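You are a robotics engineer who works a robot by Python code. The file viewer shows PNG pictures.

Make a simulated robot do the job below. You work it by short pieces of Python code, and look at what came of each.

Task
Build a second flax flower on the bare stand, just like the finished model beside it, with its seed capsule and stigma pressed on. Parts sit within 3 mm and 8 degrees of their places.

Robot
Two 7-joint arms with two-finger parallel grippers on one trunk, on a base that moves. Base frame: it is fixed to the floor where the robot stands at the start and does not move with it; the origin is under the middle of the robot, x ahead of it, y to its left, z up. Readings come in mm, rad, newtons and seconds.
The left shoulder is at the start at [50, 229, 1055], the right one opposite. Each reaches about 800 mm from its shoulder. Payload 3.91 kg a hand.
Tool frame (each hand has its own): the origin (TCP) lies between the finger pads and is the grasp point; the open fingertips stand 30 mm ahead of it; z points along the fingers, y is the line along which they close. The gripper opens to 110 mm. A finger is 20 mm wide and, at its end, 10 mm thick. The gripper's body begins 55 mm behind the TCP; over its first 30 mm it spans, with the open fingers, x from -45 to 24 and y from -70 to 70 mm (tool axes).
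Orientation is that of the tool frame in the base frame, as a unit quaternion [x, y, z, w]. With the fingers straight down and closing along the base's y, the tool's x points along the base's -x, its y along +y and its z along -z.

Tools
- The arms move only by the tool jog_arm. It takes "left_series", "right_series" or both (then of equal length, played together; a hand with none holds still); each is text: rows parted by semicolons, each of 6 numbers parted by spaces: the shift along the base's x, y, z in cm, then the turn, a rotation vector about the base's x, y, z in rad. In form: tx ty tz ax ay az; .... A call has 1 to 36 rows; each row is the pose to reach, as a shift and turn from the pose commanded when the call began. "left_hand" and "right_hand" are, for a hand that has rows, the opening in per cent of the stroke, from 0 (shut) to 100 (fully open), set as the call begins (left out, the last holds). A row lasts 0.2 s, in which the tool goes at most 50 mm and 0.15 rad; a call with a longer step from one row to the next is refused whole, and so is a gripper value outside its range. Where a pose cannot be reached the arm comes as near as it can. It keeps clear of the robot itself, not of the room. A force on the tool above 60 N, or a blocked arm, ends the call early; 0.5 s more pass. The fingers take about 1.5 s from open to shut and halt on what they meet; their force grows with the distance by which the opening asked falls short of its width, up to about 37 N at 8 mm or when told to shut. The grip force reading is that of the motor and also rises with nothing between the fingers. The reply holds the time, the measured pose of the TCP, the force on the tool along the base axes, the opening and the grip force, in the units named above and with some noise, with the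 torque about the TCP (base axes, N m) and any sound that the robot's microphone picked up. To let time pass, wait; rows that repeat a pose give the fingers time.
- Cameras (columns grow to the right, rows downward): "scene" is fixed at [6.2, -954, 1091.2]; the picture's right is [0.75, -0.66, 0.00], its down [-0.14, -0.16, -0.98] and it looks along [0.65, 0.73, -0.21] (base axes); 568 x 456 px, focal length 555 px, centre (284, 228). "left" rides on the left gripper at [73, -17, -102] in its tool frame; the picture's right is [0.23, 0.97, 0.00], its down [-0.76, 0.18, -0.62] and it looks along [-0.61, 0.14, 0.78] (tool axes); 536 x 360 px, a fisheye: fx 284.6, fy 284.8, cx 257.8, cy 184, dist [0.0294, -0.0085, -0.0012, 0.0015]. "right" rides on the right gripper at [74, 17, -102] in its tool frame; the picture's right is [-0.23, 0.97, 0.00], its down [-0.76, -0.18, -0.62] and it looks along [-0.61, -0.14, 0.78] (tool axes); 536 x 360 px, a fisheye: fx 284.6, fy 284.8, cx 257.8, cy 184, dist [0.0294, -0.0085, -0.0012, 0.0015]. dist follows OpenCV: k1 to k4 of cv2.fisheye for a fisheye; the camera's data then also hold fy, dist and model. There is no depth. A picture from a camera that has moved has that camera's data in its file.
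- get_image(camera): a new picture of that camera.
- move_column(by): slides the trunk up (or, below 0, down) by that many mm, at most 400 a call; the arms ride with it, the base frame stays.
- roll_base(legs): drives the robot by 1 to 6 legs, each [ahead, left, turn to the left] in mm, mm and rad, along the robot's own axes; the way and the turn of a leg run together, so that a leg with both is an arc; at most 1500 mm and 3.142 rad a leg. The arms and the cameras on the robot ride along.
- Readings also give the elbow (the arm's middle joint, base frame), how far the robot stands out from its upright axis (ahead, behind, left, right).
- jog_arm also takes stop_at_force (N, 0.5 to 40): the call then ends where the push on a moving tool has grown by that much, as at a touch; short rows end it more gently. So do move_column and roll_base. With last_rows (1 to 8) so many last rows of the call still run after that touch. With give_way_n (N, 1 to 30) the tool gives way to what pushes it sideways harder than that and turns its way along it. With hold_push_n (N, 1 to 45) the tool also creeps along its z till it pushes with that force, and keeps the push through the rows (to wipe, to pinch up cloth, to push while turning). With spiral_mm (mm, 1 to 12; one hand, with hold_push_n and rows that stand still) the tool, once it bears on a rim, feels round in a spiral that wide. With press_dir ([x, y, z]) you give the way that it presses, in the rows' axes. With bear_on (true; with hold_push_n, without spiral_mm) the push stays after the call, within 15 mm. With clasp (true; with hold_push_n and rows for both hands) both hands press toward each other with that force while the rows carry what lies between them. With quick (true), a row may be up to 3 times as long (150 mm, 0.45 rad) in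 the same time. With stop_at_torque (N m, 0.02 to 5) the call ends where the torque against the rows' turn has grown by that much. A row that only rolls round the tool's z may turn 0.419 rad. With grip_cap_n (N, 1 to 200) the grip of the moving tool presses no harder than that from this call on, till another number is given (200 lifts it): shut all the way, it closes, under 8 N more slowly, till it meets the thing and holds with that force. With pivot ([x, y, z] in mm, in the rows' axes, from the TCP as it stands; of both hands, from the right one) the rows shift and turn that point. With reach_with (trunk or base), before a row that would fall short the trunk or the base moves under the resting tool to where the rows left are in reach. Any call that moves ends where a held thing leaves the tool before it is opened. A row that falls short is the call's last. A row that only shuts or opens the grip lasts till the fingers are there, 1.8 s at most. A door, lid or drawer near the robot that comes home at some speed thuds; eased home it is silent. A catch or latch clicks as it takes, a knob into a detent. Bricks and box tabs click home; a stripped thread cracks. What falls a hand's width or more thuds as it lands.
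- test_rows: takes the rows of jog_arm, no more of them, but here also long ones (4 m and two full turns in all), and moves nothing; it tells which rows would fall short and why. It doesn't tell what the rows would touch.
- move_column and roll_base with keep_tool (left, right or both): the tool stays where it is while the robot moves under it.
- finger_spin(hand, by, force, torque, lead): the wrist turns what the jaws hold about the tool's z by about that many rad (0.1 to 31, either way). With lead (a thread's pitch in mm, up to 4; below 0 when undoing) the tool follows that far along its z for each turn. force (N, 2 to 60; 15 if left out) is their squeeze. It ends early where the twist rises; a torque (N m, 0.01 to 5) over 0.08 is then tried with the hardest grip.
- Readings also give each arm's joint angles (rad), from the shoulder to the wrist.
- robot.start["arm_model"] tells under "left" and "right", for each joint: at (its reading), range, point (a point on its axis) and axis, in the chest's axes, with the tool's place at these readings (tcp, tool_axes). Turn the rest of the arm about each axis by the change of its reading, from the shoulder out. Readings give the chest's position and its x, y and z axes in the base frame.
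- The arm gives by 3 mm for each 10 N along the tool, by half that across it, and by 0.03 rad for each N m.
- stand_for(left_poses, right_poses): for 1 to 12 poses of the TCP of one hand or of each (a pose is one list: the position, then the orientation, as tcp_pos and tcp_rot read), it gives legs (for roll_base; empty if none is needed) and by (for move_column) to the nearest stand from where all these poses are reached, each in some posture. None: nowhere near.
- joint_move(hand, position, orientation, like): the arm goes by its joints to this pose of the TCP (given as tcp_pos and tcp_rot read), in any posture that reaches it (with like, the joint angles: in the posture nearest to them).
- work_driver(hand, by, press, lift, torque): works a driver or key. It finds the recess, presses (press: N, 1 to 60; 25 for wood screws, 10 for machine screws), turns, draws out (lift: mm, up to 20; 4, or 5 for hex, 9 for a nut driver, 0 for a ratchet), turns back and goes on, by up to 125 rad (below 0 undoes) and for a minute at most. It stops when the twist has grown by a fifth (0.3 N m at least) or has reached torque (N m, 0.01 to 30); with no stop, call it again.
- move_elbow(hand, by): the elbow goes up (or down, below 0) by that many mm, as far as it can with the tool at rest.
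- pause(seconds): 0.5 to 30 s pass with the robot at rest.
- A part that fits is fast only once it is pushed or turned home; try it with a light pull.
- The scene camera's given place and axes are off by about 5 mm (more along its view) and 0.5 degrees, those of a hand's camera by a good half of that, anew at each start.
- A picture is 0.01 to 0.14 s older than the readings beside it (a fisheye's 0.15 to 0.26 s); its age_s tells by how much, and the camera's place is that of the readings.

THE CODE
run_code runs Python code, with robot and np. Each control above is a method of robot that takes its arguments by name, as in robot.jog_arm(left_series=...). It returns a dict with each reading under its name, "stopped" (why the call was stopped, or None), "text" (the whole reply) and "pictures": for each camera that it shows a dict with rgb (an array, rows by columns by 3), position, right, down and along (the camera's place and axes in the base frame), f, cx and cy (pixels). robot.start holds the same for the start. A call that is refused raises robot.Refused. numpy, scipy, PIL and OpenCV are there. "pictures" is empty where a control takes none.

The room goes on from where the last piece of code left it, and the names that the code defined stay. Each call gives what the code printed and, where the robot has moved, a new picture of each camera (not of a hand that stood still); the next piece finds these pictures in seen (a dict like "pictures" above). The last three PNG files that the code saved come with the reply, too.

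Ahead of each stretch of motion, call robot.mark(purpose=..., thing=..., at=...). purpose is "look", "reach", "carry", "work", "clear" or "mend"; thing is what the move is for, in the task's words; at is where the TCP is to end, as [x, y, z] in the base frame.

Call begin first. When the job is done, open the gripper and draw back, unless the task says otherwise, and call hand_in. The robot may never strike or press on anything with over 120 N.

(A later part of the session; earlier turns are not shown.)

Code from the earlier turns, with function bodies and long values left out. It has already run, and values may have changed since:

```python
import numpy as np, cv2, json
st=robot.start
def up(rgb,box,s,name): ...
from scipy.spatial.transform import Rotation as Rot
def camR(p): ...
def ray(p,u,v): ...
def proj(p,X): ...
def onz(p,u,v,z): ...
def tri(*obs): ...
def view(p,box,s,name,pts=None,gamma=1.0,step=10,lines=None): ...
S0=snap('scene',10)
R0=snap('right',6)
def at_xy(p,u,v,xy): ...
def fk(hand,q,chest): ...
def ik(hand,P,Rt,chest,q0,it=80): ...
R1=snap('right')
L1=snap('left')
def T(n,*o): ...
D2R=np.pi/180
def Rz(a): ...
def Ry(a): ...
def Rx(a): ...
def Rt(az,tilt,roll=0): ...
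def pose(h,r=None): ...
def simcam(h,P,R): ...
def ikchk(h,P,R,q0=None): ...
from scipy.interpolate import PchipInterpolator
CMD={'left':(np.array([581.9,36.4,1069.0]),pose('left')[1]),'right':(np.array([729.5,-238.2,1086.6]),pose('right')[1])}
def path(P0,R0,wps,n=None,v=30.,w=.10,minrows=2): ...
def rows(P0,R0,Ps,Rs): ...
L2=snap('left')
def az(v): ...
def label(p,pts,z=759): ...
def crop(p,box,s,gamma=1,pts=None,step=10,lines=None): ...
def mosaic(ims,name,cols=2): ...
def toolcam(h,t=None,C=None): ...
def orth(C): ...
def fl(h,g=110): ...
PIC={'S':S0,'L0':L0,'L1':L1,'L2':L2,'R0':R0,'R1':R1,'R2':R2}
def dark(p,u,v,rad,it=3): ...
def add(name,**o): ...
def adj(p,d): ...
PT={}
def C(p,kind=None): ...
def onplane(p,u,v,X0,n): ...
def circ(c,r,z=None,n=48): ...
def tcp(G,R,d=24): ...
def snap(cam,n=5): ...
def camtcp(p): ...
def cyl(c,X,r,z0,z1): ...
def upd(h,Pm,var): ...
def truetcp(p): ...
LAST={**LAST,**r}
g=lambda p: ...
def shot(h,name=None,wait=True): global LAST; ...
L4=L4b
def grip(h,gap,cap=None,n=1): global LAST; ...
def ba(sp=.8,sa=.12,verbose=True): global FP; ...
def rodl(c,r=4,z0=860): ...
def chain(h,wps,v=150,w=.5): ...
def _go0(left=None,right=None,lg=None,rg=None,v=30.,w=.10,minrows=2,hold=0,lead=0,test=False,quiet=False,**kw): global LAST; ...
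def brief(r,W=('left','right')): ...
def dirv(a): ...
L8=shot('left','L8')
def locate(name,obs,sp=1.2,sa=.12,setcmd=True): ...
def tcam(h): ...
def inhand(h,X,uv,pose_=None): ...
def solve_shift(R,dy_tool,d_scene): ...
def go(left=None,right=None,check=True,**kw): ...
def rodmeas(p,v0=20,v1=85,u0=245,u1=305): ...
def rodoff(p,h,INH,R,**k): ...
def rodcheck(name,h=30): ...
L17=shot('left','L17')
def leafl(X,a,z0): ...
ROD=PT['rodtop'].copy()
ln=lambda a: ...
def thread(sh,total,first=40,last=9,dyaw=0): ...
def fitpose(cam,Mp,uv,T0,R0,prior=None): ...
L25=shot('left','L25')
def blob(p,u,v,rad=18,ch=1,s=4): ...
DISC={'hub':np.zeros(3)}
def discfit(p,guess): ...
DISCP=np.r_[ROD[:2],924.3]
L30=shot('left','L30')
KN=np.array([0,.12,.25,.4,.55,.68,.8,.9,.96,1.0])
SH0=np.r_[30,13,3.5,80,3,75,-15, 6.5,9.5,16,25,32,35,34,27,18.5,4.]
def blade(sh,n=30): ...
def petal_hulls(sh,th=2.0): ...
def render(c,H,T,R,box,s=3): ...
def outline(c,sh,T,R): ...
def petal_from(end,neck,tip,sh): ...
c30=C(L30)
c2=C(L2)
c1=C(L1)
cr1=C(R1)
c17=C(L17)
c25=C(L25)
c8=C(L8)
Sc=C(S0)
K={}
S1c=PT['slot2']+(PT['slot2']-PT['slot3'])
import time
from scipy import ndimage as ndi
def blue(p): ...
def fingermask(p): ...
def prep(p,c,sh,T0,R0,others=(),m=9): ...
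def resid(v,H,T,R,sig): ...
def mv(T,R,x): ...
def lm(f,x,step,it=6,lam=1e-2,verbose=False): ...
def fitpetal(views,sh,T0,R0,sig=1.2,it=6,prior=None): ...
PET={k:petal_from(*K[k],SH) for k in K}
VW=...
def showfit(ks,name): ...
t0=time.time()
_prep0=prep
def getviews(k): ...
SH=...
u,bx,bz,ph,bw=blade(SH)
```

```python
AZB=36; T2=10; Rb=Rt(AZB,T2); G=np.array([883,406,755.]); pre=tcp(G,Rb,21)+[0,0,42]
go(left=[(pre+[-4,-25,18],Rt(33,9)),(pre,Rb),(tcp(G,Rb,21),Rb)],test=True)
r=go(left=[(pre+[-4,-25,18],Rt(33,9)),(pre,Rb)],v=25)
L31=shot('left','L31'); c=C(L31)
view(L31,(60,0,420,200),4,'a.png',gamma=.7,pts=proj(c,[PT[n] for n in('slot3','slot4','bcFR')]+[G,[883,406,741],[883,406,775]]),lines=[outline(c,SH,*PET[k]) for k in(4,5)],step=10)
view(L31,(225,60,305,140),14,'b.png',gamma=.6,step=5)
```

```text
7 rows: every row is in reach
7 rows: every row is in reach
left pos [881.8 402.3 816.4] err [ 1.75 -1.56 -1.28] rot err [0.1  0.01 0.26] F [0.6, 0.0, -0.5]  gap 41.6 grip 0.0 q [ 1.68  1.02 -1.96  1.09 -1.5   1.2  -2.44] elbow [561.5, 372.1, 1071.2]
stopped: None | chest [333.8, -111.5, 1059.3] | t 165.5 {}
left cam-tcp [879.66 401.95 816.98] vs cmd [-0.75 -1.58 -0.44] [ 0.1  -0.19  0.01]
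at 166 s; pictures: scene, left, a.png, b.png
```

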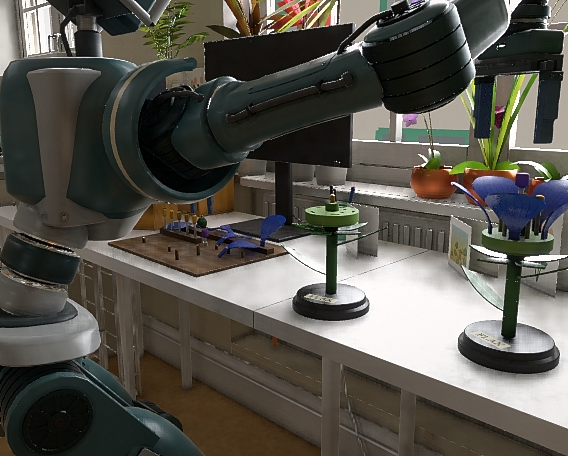

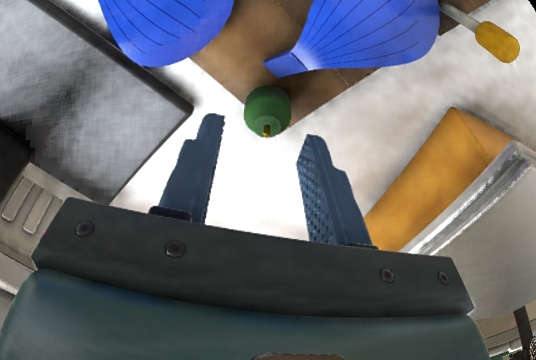

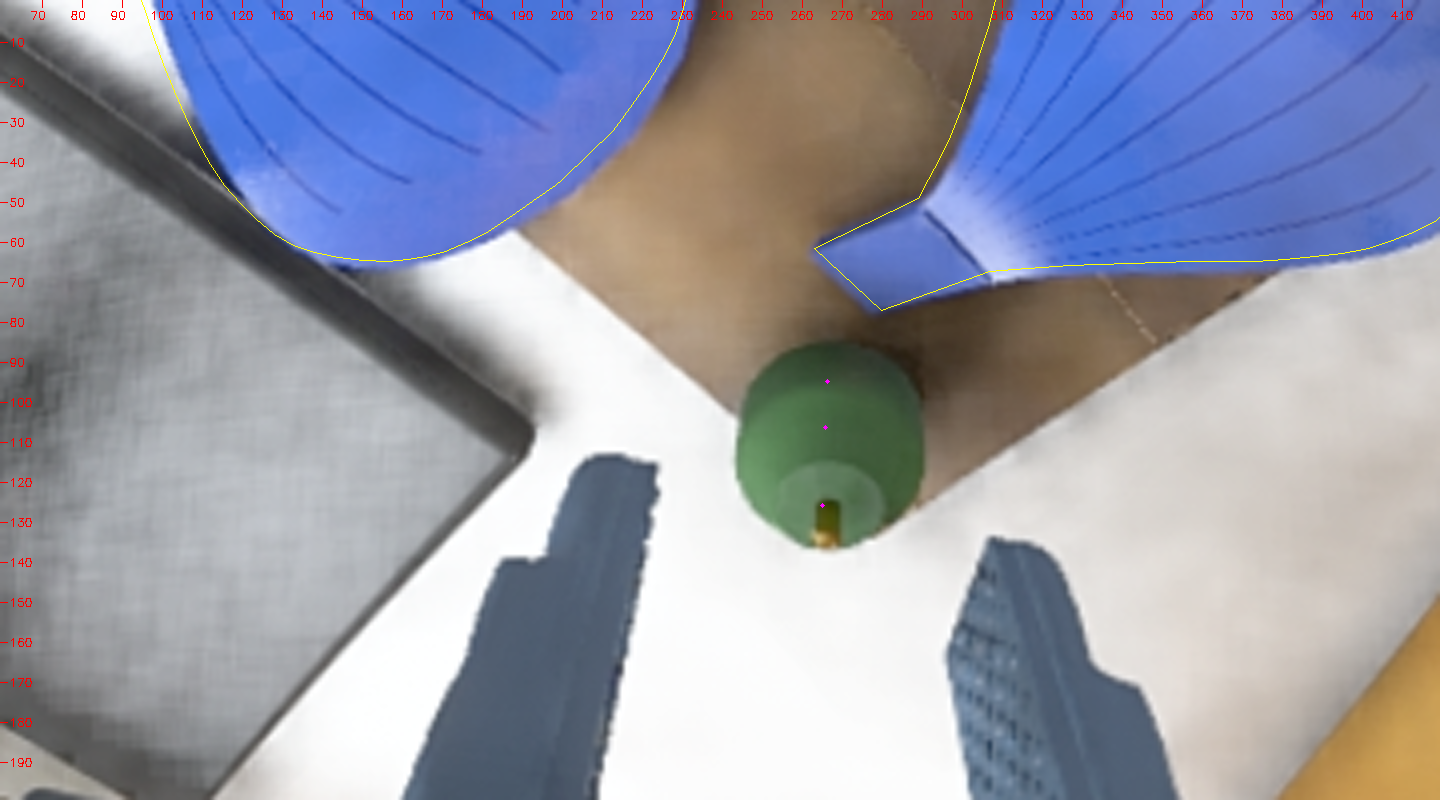

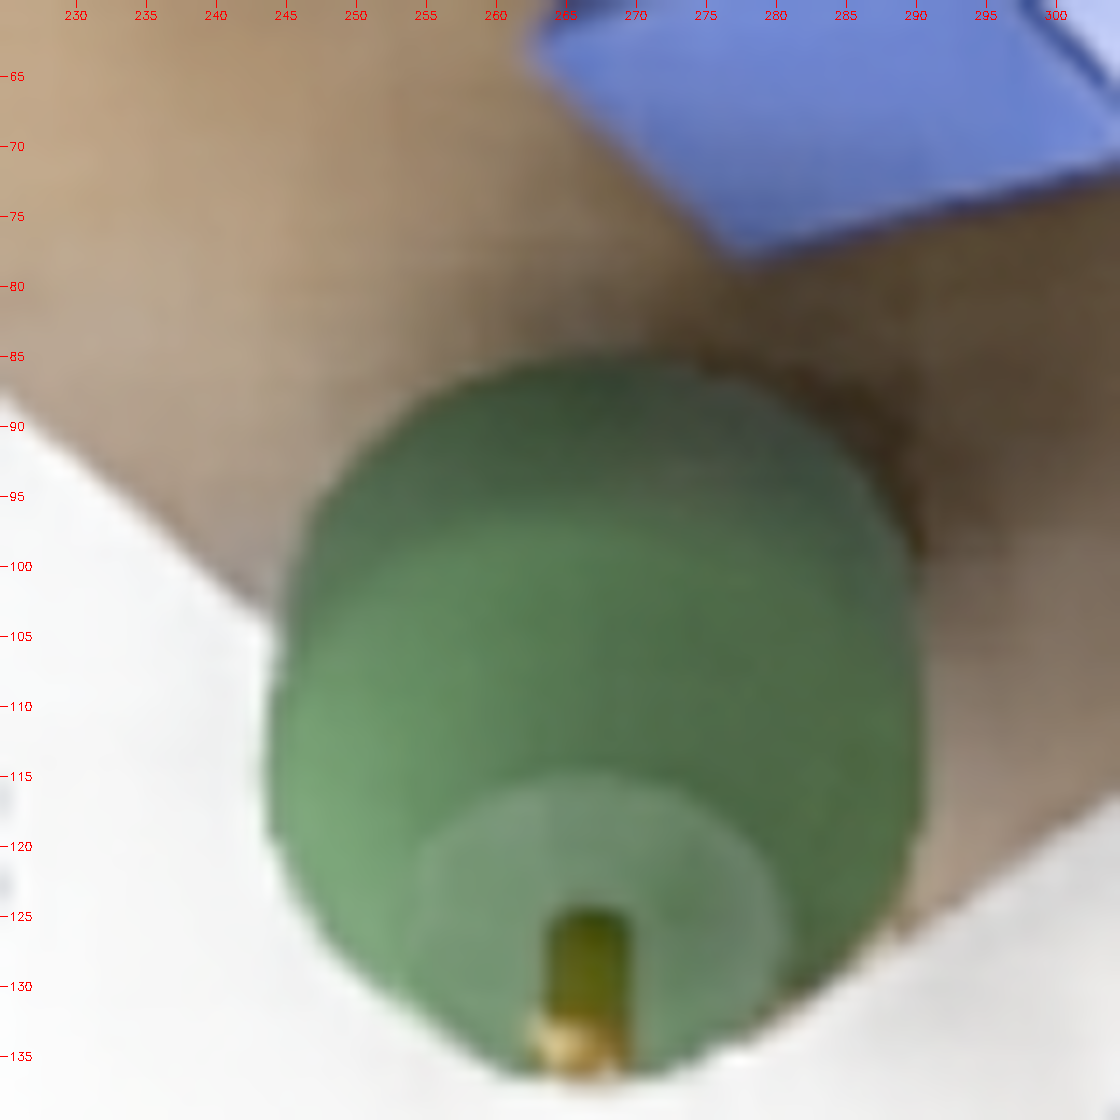

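```python
top=T('cap top',(c,266.6,126.3),(Sc,201.6,216.2),(c8,6,128))
pin=T('pin top',(c,265.8,134.2),(c8,5.2,132.7),(C(R0),493.3,213.8))
print(at_xy(c,265.8,134.2,top[:2]))
PROF=[(10.5,-34),(13.6,-26),(14.2,-16),(7.8,0)]
L=lambda cc:[proj(cc,circ(top,r_,top[2]+z)) for r_,z in PROF]
mosaic([crop(L31,(230,75,305,145),10,gamma=.6,lines=L(c)),crop(L8,(0,95,35,140),16,gamma=.6,lines=L(c8)),crop(S0,(190,208,214,232),28,gamma=.6,lines=L(Sc)),crop(L4,(360,190,392,230),17,gamma=.6,lines=L(C(L4)))],'a.png')
```

```text
cap top [883.65 406.97 773.98] [1.23 0.62 1.14]
pin top [883.74 408.28 778.18] [1.72 0.57 0.34]
[883.37 407.22 780.87]
at 166 s; pictures: a.png
```

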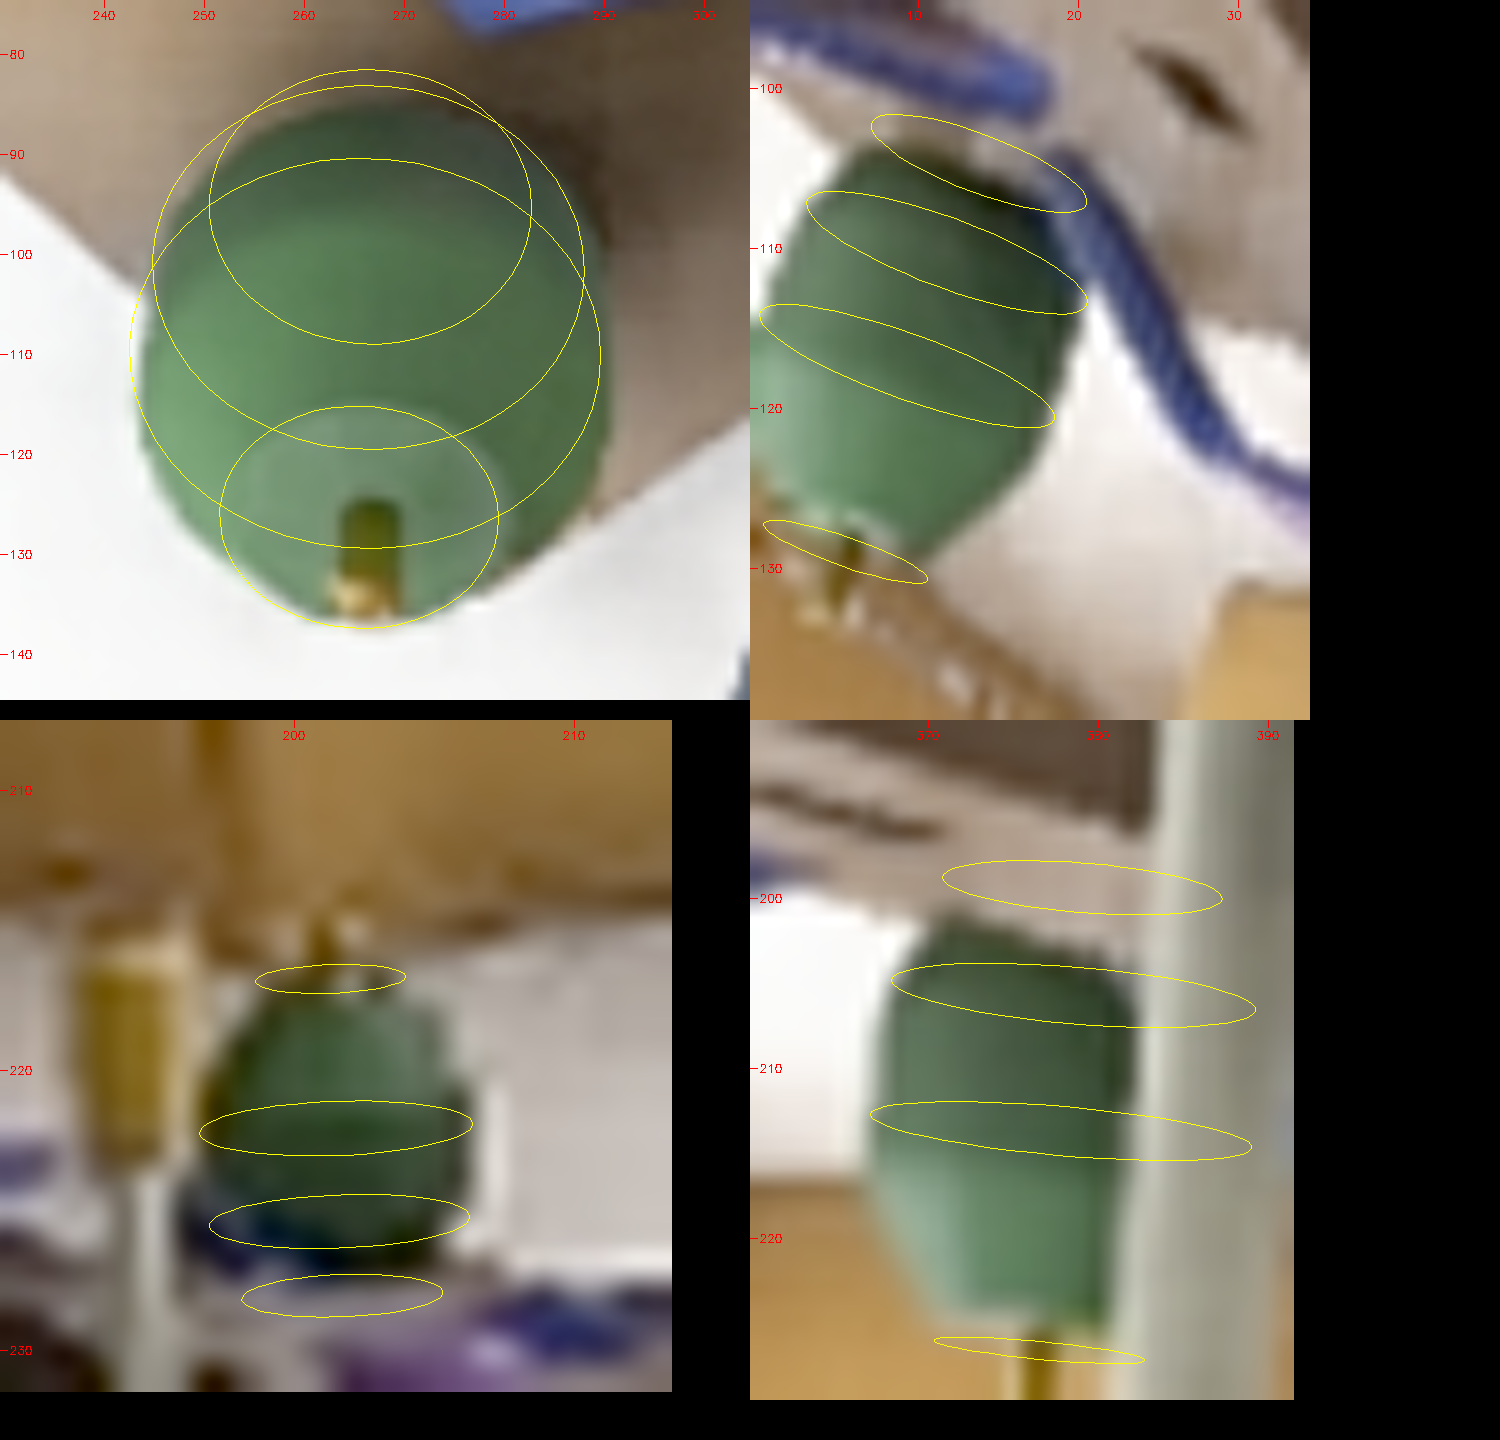

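```python
CAP=onz(c,266.6,126.3,773.0); print(CAP)
Pt=truetcp(L31)[0]; print(Pt,CMD['left'][0]); CMD['left']=(Pt,CMD['left'][1])
G=np.r_[CAP[:2],755.5]
r=go(left=[(tcp(G,Rb,21.5),Rb)],v=11)
r=grip('left',0,30)
L32=shot('left','L32',wait=False); c=C(L32)
PROF=[(10.5,-30),(14,-24),(14,-10.5),(7.6,0),(1.9,8)]
view(L32,(215,90,315,190),11,'a.png',gamma=.6,step=5,lines=[proj(c,circ(CAP,r_,CAP[2]+z)) for r_,z in PROF])
```

```text
[883.49 407.8  773.  ]
[879.66 401.95 816.98] [880.41 403.53 817.41]
6 rows: every row is in reach
left pos [880.3 407.2 777. ] err [-0.17  1.59  0.33] rot err [ 0.15 -0.09  0.15] F [-0.7, -0.2, 0.4]  gap 41.6 grip 0.2 q [ 1.58  1.   -1.95  1.03 -1.48  1.12 -2.46] elbow [565.0, 368.1, 1051.9]
stopped: None | chest [333.9, -111.5, 1059.3] | t 167.5 {}
left pos [880.2 407.2 777. ] err [-0.24  1.31  0.27] rot err [ 0.15 -0.09  0.15] F [0.1, -0.3, 0.3] [-0.03, -0.2, -0.02] gap 27.5 grip 29.2 q [ 1.58  1.   -1.95  1.03 -1.48  1.12 -2.46] elbow [565.0, 368.1, 1051.9]
right pos [ 722.  -591.7 1076.5] err [2.  0.3 0.5] rot err [-0.02 -0.11 -0.29] F [-0.1, -0.5, -0.2] [0.17, 0.02, -0.18] gap 109.9 grip 0.1 q [ 2.49  1.3  -2.03  1.52 -1.35  2.01 -2.48] elbow [452.9, -633.2, 1133.8]
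stopped: None | chest [333.9, -111.5, 1059.3] | t 168.5 {}
left cam-tcp [880.83 406.06 776.69] vs cmd [ 0.39  0.17 -0.04] [-0.02 -0.24  0.19]
at 169 s; pictures: scene, left, a.png
```

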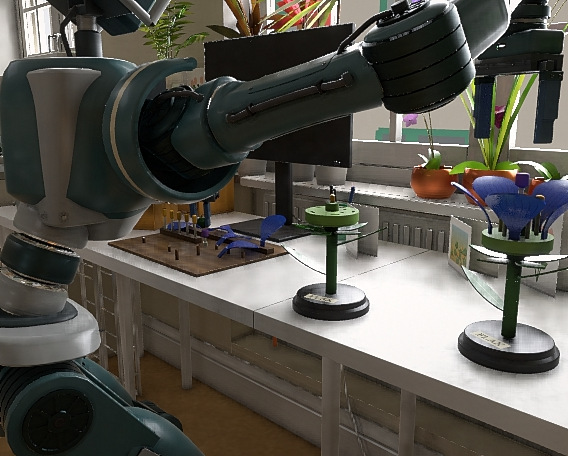

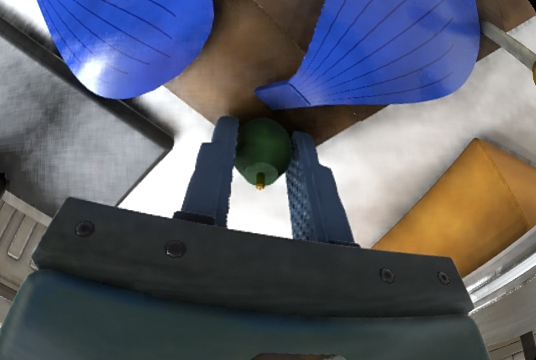

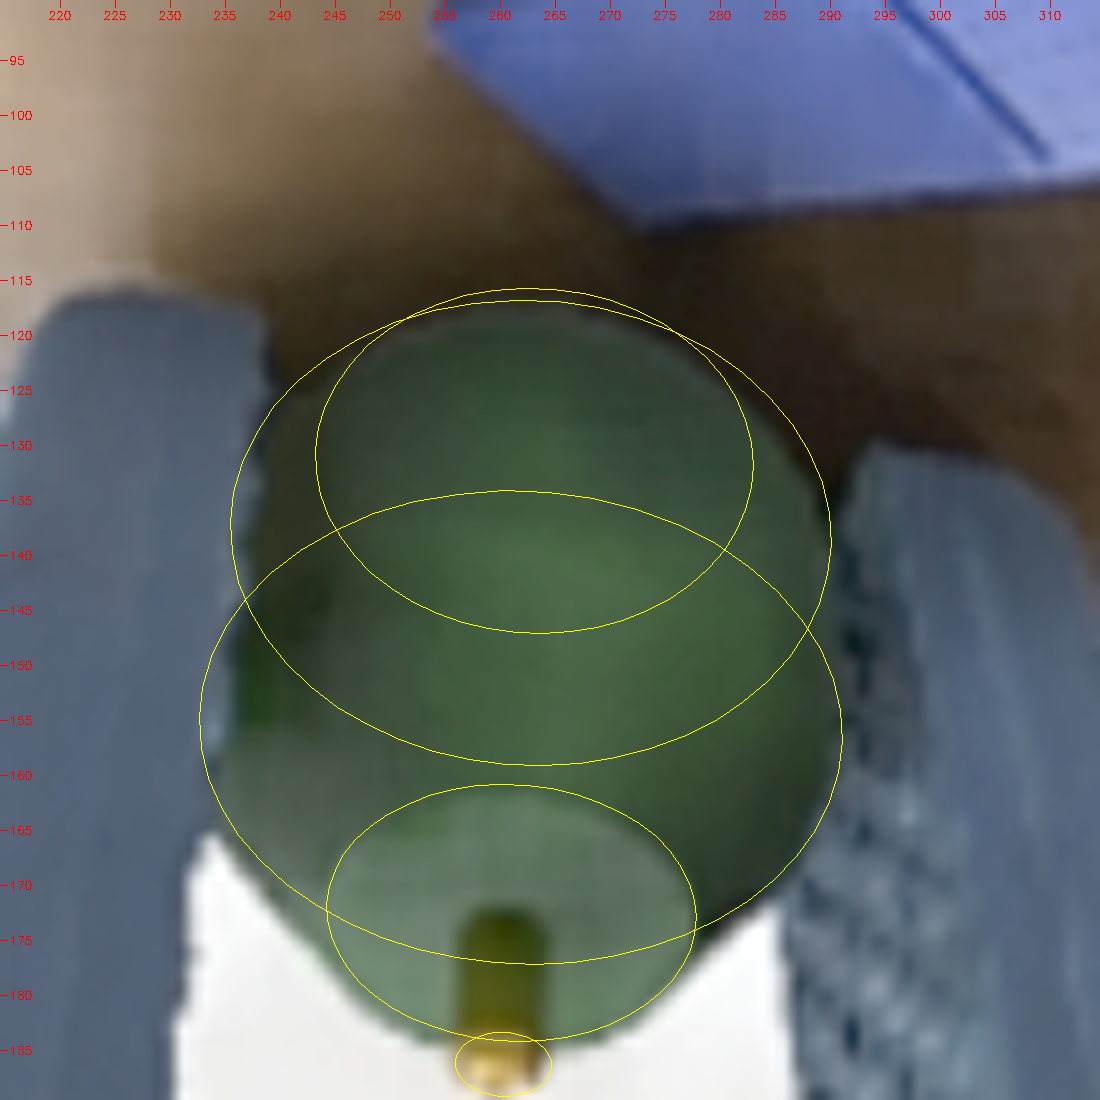

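```python
INH=inhand('left',CAP,(260.6,173.8),truetcp(L32))
P0,R0_=CMD['left']; Rs=Rt(-38,T2); P=ROD+[0,0,30+8]-Rs@INH
robot.mark(purpose="carry",thing="seed capsule onto the rod",at=list(P-[0,0,23]))
w=[(P0+[0,0,25],R0_),(P0+[-30,-60,110],Rt(30,T2)),((770,20,975),Rt(-8,T2)),(P+[6,60,12],Rt(-33,T2)),(P,Rs)]
r=go(left=w,v=33)
L33=shot('left','L33'); S11=snap('scene',8); c=C(L33); cs=C(S11,'scene')
DM={n:Rz(51.8-38.7)@v for n,v in DISC.items()}   # disc as placed; names keep their order round the disc
DW={('h%d'%k):25*dirv(51.8+72*k)+[0,0,-14] for k in range(5)}; DW.update({('s%d'%k):37*dirv(15.8+72*k)+[0,0,-14] for k in range(5)})
P6,R6=truetcp(L33); tt=P6+R6@INH; print('top',tt,ROD-tt)
view(L33,(170,10,360,200),6,'a.png',gamma=.7,pts=proj(c,[DISCP+v for v in DW.values()]),lines=[proj(c,circ(tt,r_,tt[2]+z)) for r_,z in PROF[::3]])
print({n:proj(c,DISCP+v).round(1).tolist() for n,v in DW.items()})
view(S11,(315,165,350,210),22,'b.png',gamma=.6,step=2)
```

```text
in hand [-2.47 -0.16  4.19] -> [-2.8  -0.25  3.97]
28 rows: every row is in reach
left pos [ 704.7 -283.3  981. ] err [0.29 1.25 0.37] rot err [-0.04 -0.54  0.28] F [0.3, -0.4, 0.2]  gap 27.5 grip 29.1 q [ 1.98 -0.2  -1.62  1.4  -1.31  1.41 -2.21] elbow [659.3, 39.6, 1175.1]
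stopped: None | chest [333.8, -111.5, 1059.3] | t 174.6 {}
left cam-tcp [ 705.59 -283.01  981.26] vs cmd [1.14 1.34 0.57] [-0.03 -0.4   0.21]
top [ 708.19 -285.32  977.85] [ -1.22  -1.55 -38.65]
{'h0': [298.8, 104.2], 'h1': [283.5, 65.1], 'h2': [233.6, 67.8], 'h3': [225.4, 107.4], 'h4': [263.6, 126.7], 's0': [295.5, 131.4], 's1': [317.8, 77.5], 's2': [256.0, 39.7], 's3': [202.9, 83.3], 's4': [233.1, 133.6]}
at 175 s; pictures: scene, left, a.png, b.png
```

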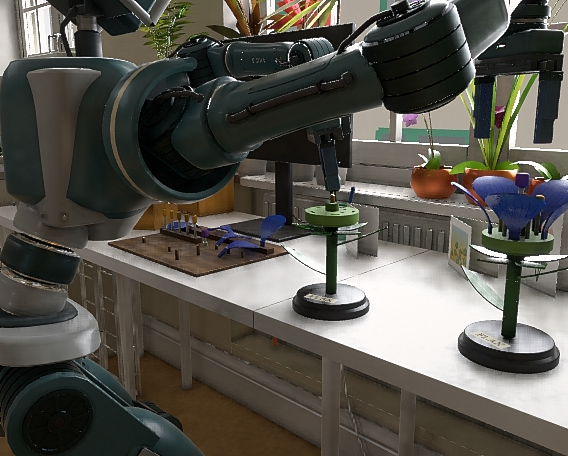

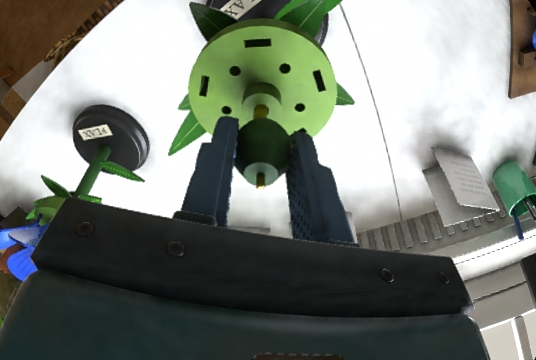

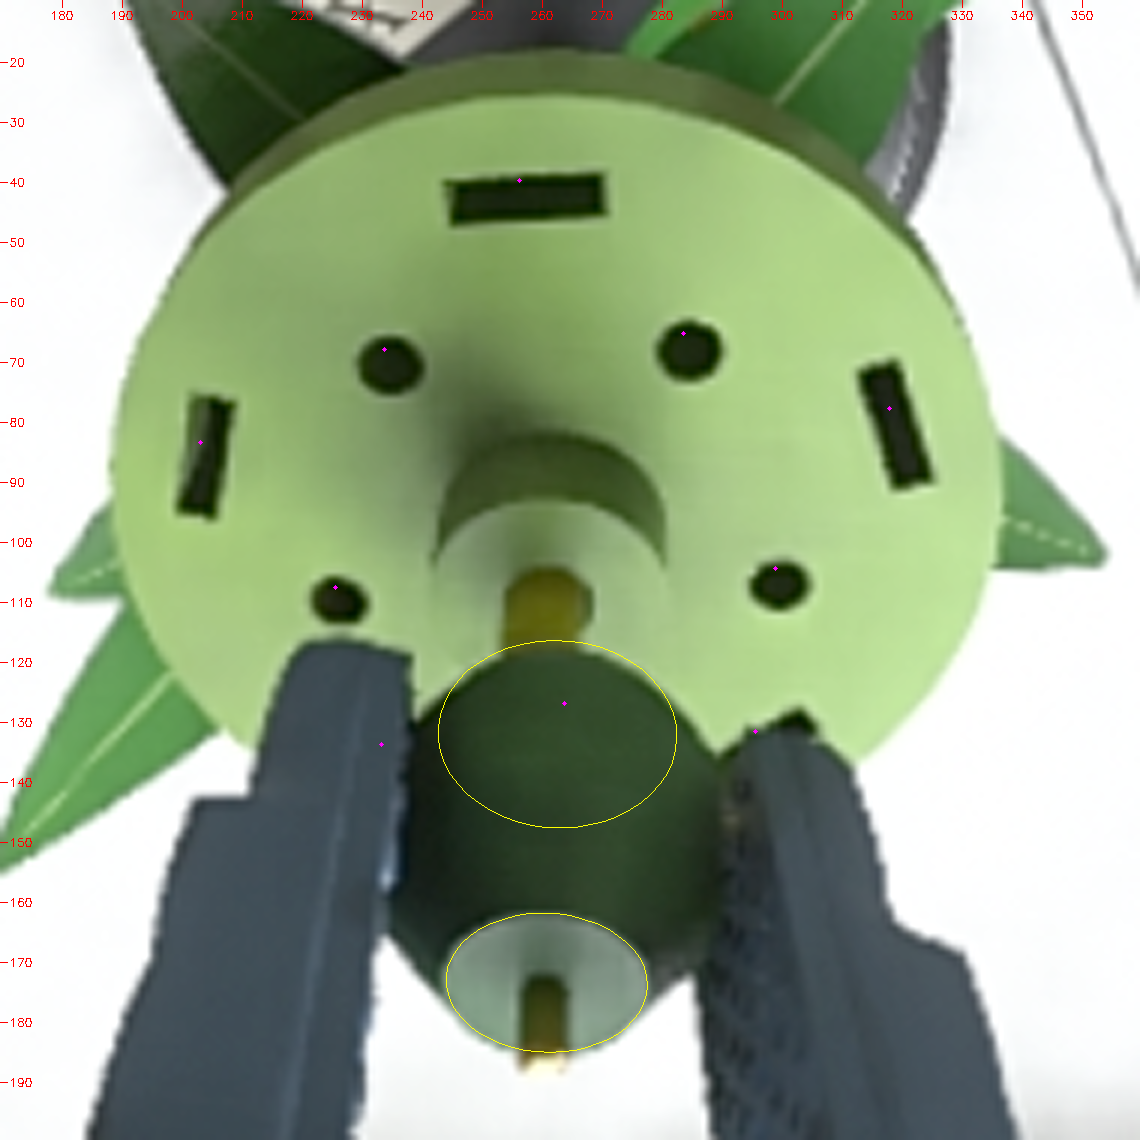

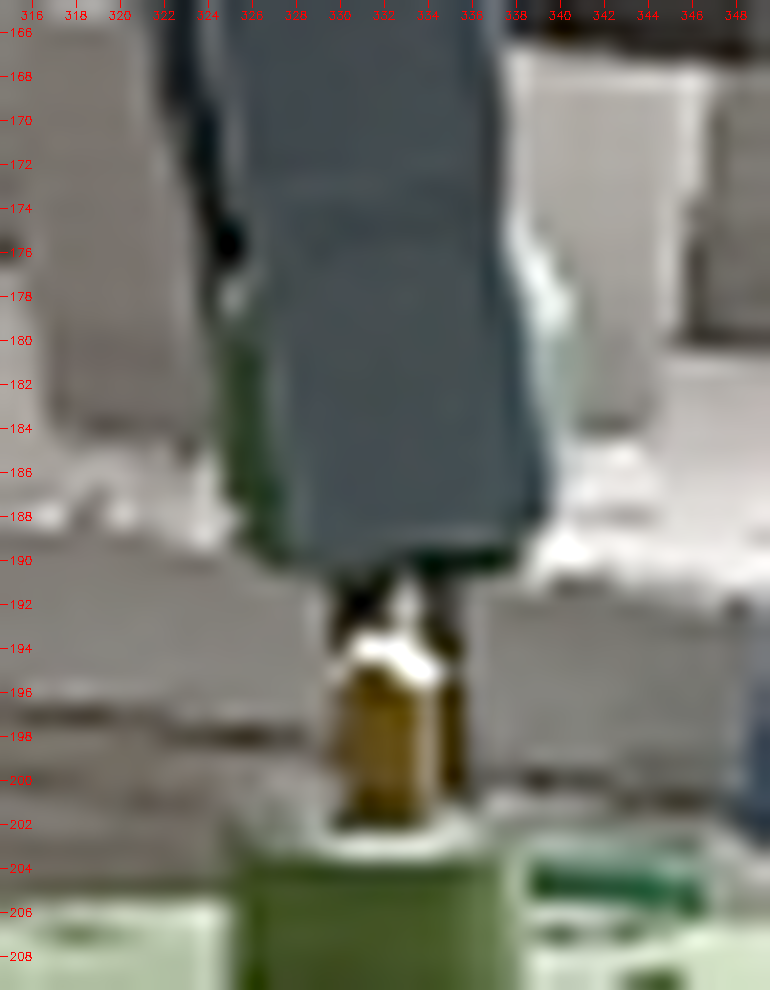

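```python
def fitdisc(p,h,obs,prior=[3,3,3,.7,.7,3]):
    P,R=truetcp(p)
    Td,Rd=fitpose(tcam(h),[DW[n] for n in obs],list(obs.values()),R.T@(DISCP-P),R.T,prior=prior)
    print('disc in world (by readings)',P+R@Td,'rot',Rot.from_matrix(R@Rd).as_rotvec(degrees=True)); return Td,Rd,R
Td,Rd,R=fitdisc(L33,'left',dict(h0=(299.5,107),h1=(284.5,68),h2=(234.7,70.5),h3=(226.2,109.7),s1=(319,80.4),s2=(257.6,42.6),s3=(203.9,85.9)))
d=R@(Td-INH); print('disc centre - capsule top',d,'tool y',d@R[:,1],'scene right',d[:2]@[.69,-.72])
```

```text
fit [-1.39  0.96 -0.66  0.15  0.04  0.26] res [ 0.1 -0.   0.2 -0.   0.1 -0.   0.1  0.1 -0.2  0.1 -0.2 -0.1 -0.  -0.1]
disc in world (by readings) [ 708.54 -286.88  925.2 ] rot [-0.06  0.09 -0.28]
disc centre - capsule top [  0.35  -1.56 -52.65] tool y -1.2210156708194106 scene right 1.3632691573700373
at 175 s; pictures: none, as the robot has not moved
```

```python
Pw=DISCP-R@Td; tt=Pw+R@INH; print(Pw,tt,CMD['left'][0])
g=LAST['left_finger_gap']/2
fin=[proj(cs,np.array([[10,-y,-40],[10,-y,30],[-10,-y,30],[-10,-y,-40]])@R.T+Pw) for y in(g+9.5,)]
ln=[proj(cs,circ(tt,r_,tt[2]+z)) for r_,z in PROF[:3]]+[proj(cs,circ(DISCP,11.5,z)) for z in(924.3,)]+[proj(cs,circ(DISCP,47,910.3))]+fin
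view(S11,(300,150,364,220),20,'b.png',gamma=.6,step=2,lines=ln)
```

```text
[ 704.02 -283.    980.36] [ 706.62 -285.31  976.95] [ 704.46 -284.35  980.69]
at 175 s; pictures: b.png
```

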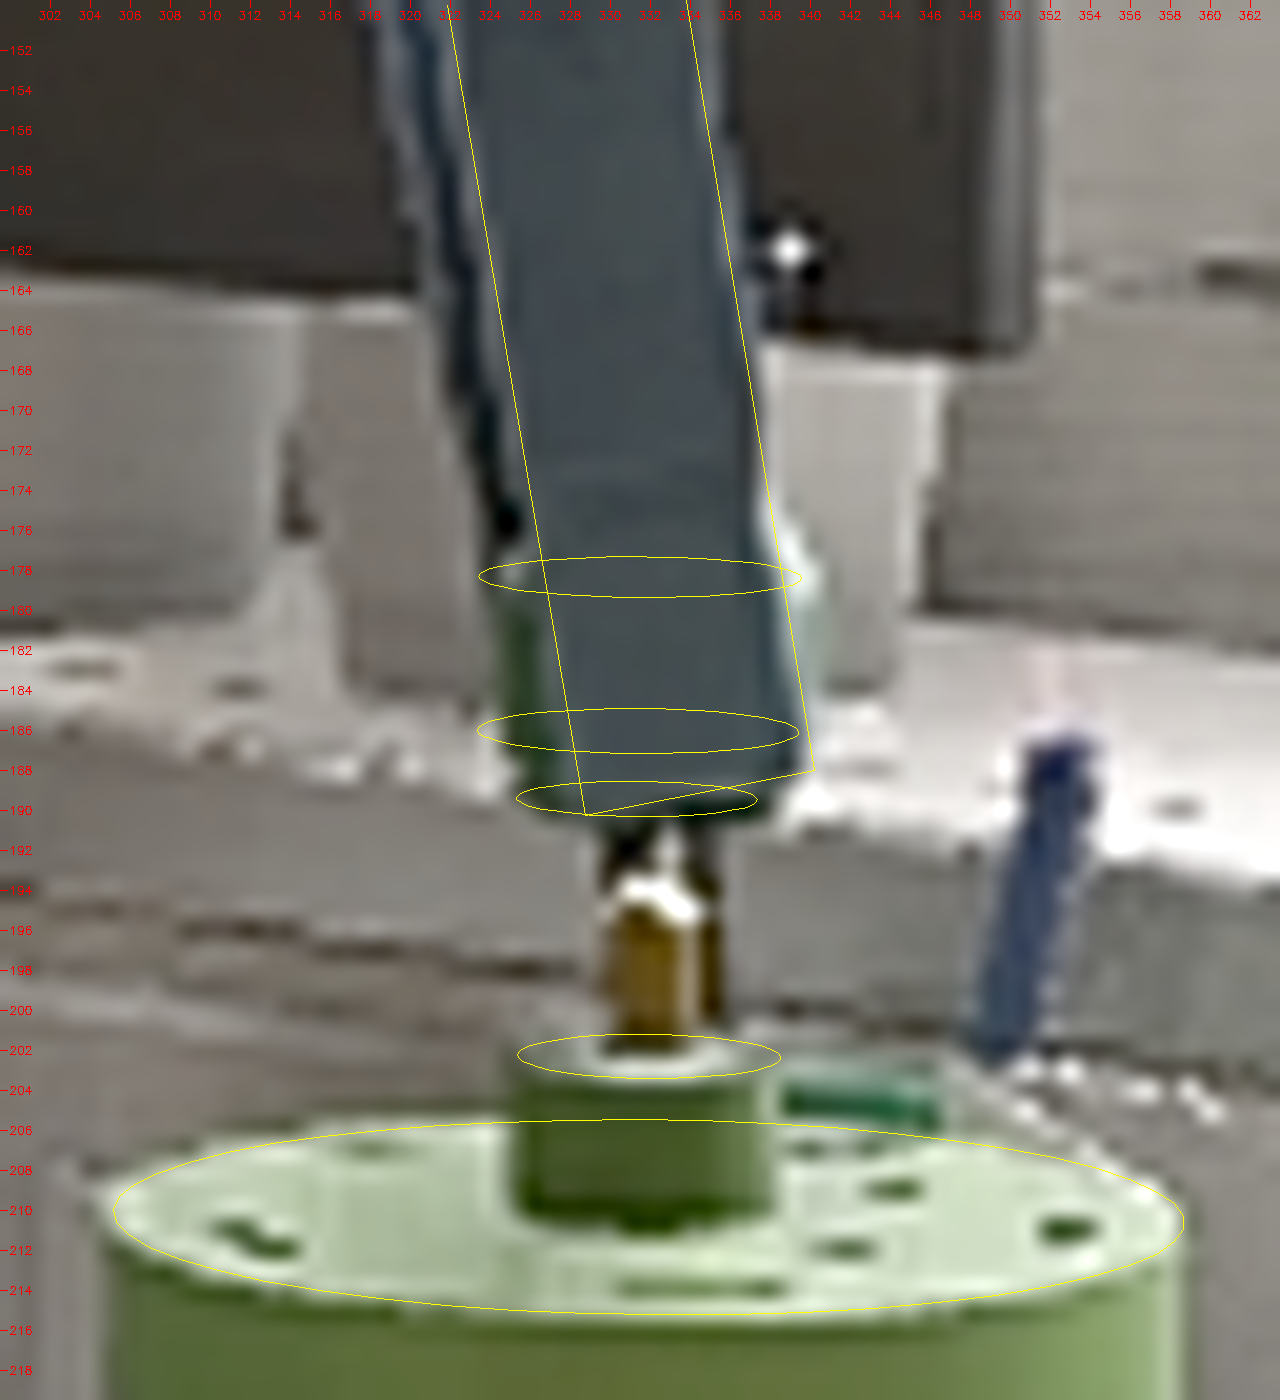

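```python
t=tcam('left'); INH=INH+3.1*ray(t,260.6,173.8); d=R@(Td-INH); d=d-.35*R[:,1]; print(INH,d)
P0,R0_=CMD['left']; P1=P0+[d[0],d[1],0]; R1_=Ry(.35)@R0_; P1=P1+R0_@INH-R1_@INH
r=go(left=[(P1+[0,0,-4],R1_),(P1+[0,0,-24],R1_)],v=2.2,stop_at_force=5)
L34=shot('left'); brief(LAST,['left'])
view(L34,(170,20,360,200),5,'a.png',gamma=.7); view(snap('scene'),(310,175,355,220),16,'b.png',gamma=.6,step=2)
```

```text
[-4.58  0.2   6.47] [ -1.89  -0.84 -50.52]
14 rows: every row is in reach
left pos [ 702.7 -284.   962.5] err [0. 0. 0.] rot err [0. 0. 0.] F [1.1, -1.8, 4.0]  gap 27.5 grip 28.8 q [ 1.94 -0.21 -1.64  1.41 -1.33  1.38 -2.19] elbow [661.5, 36.1, 1166.4]
stopped: stopped in row 14 (left hand): the force on the tool changed by as much as was asked; the commanded pose now lies on the row's line, as far along as the tool got | chest [333.7, -111.6, 1059.3] | t 178.5 {'heard': 'snap'}
cmd now [ 702.6  -285.19  962.53]
left cam-tcp [ 703.6  -284.1   960.87] vs cmd [ 1.    1.09 -1.66] [-0.05 -0.19  0.31]
left pos [ 702.7 -284.1  962.7] err [0.1  1.09 0.17] rot err [-0.12 -0.37  0.4 ] F [-0.6, -0.9, 2.6] [0.89, -1.36, 2.85] gap 27.5 grip 29.0 q [ 1.94 -0.21 -1.64  1.41 -1.33  1.38 -2.19] elbow [661.5, 36.1, 1166.4]
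stopped: None | chest [333.8, -111.6, 1059.3] | t 179.0 {'left hand out of reach, approached as far as the arm can': 'row 8 (row 8: joint 4 at its end (1 is at the shoulder); short by 18.0 mm and 0.035 rad)', 'heard': 'snap'}
at 179 s; pictures: scene, left, a.png, b.png
```

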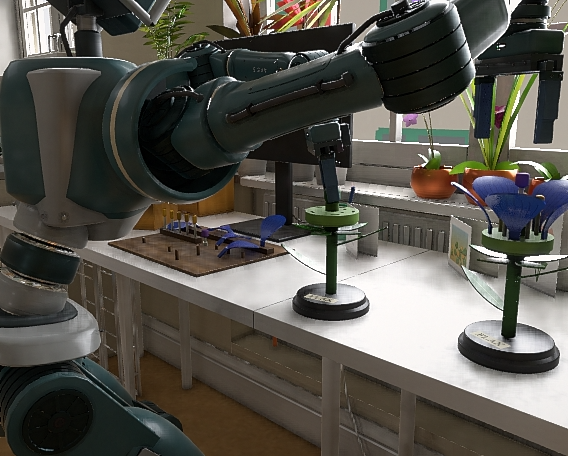

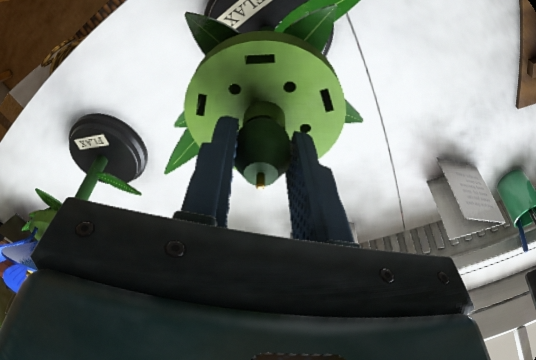

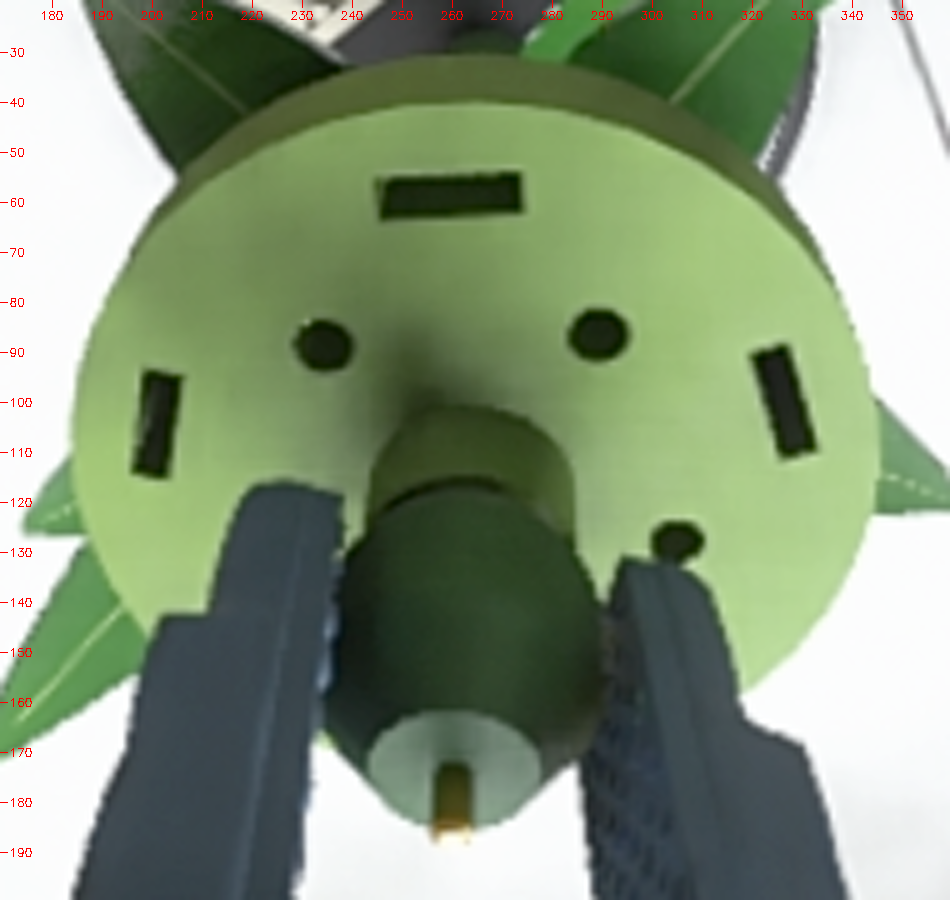

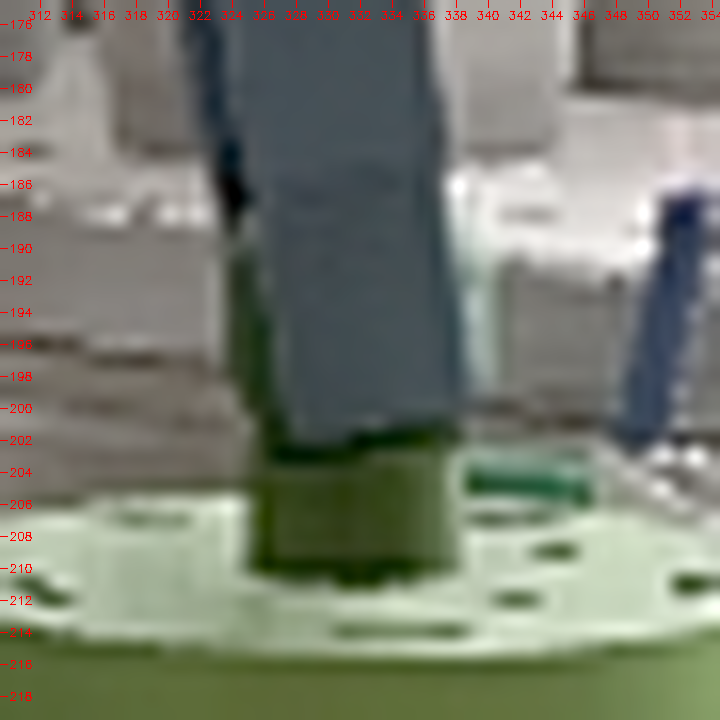

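```python
for k in list(LAST):
    if k not in st: LAST.pop(k)
robot.mark(purpose="work",thing="seed capsule, pressed on",at=list(CMD['left'][0]-[0,0,2]))
P0,R0_=CMD['left']
r=go(left=[(P0+[.2,-.3,-4],R0_)],v=1.0,stop_at_force=11)
L35=shot('left'); print(LAST.get('left_mean force'))
c=C(L35,'left'); L35['gap']=27.5
ob={n:blob(L35,*u,rad=16) for n,u in dict(h1=(289,87),h2=(234.5,89),s1=(326.5,100),s2=(260,59),s3=(201,104.5)).items()}; print(ob)
Td,Rd,R=fitdisc(L35,'left',ob); print('capsule top over hub',R@(INH-Td))
```

```text
6 rows: every row is in reach
left pos [ 702.7 -284.   962.6] err [-0.1   1.49  4.07] rot err [-0.26 -0.44  0.39] F [-0.4, -1.2, 10.9]  gap 27.0 grip 29.2 q [ 1.94 -0.21 -1.64  1.41 -1.33  1.38 -2.19] elbow [664.4, 36.8, 1165.1]
stopped: None | chest [333.3, -111.4, 1059.4] | t 180.4 {}
left cam-tcp [ 703.95 -284.88  961.88] vs cmd [1.14 0.61 3.35] [-0.32 -0.27  0.19]
[-0.33, -1.66, 11.14]
{'h1': (np.float64(289.2), np.float64(86.47)), 'h2': (np.float64(234.85), np.float64(88.64)), 's1': (np.float64(326.47), np.float64(99.64)), 's2': (np.float64(259.41), np.float64(58.65)), 's3': (np.float64(201.08), np.float64(104.04))}
fit [-2.19  0.14 -0.52 -0.01  0.16  0.22] res [ 0.1 -0.2 -0.2 -0.2 -0.1  0.2  0.1 -0.1  0.2  0.3]
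disc in world (by readings) [ 708.69 -288.01  925.2 ] rot [ 0.13  0.09 -0.21]
capsule top over hub [-0.17 -0.19 31.11]
at 181 s; pictures: scene
```

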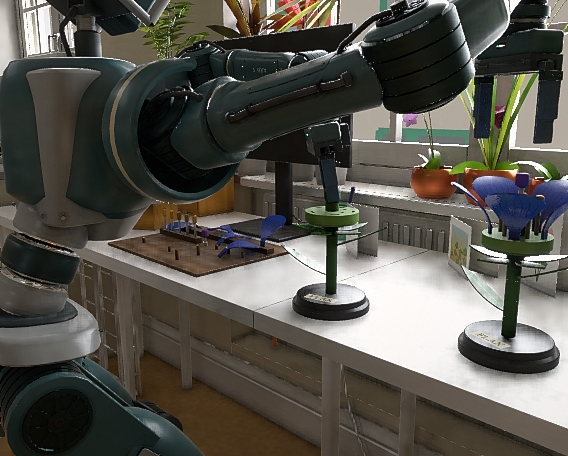

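```python
P0,R0_=CMD['left']
r=go(left=[(P0+[0,-.2,4.9],R0_)],v=3,hold=3)
```

```text
3 rows: every row is in reach
left pos [ 702.8 -284.2  963. ] err [-0.    1.49 -0.43] rot err [-0.22 -0.33  0.39] F [1.2, -0.5, 3.8] [0.37, -0.57, 2.95] gap 27.0 grip 29.0 q [ 1.94 -0.21 -1.64  1.41 -1.33  1.38 -2.19] elbow [664.1, 34.0, 1168.7]
stopped: None | chest [333.7, -111.5, 1059.3] | t 182.2 {}
at 182 s; pictures: scene
```

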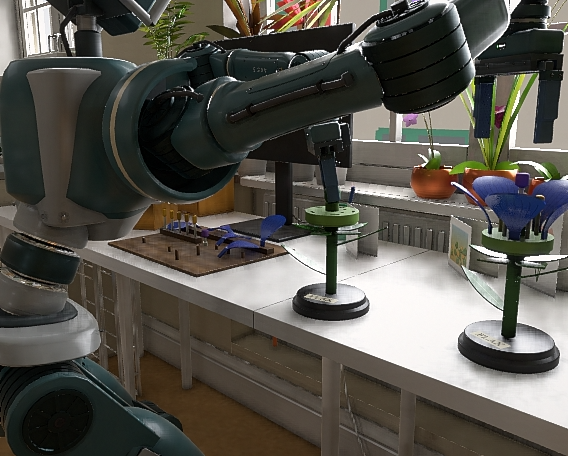

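```python
P0,R0_=CMD['left']
r=go(left=[(P0+[0,0,2.8],R0_)],v=3,hold=3)
L35=shot('left',wait=False)
ob={n:blob(L35,*u,rad=16) for n,u in ob.items()}
Td,Rd,R=fitdisc(L35,'left',ob); print('capsule top over hub',R@(INH-Td))
```

```text
3 rows: every row is in reach
left pos [ 702.4 -283.4  961.9] err [-0.4   2.29 -4.33] rot err [-0.   -0.05  0.39] F [-0.8, 0.6, -4.8] [-0.13, -0.28, -4.99] gap 27.0 grip 29.0 q [ 1.94 -0.21 -1.64  1.41 -1.32  1.39 -2.2 ] elbow [664.1, 34.0, 1168.7]
stopped: None | chest [334.1, -111.6, 1059.2] | t 183.5 {}
left cam-tcp [ 703.94 -284.31  962.88] vs cmd [ 1.14  1.38 -3.34] [-0.01 -0.01  0.18]
fit [-1.59  0.79 -1.21  0.07  0.14  0.31] res [ 0.1 -0.1 -0.1 -0.2 -0.2  0.2 -0.1 -0.1  0.2  0.2]
disc in world (by readings) [ 708.53 -287.07  925.76] rot [ 0.07  0.12 -0.32]
capsule top over hub [-0.05 -0.54 31.52]
at 184 s; pictures: scene
```

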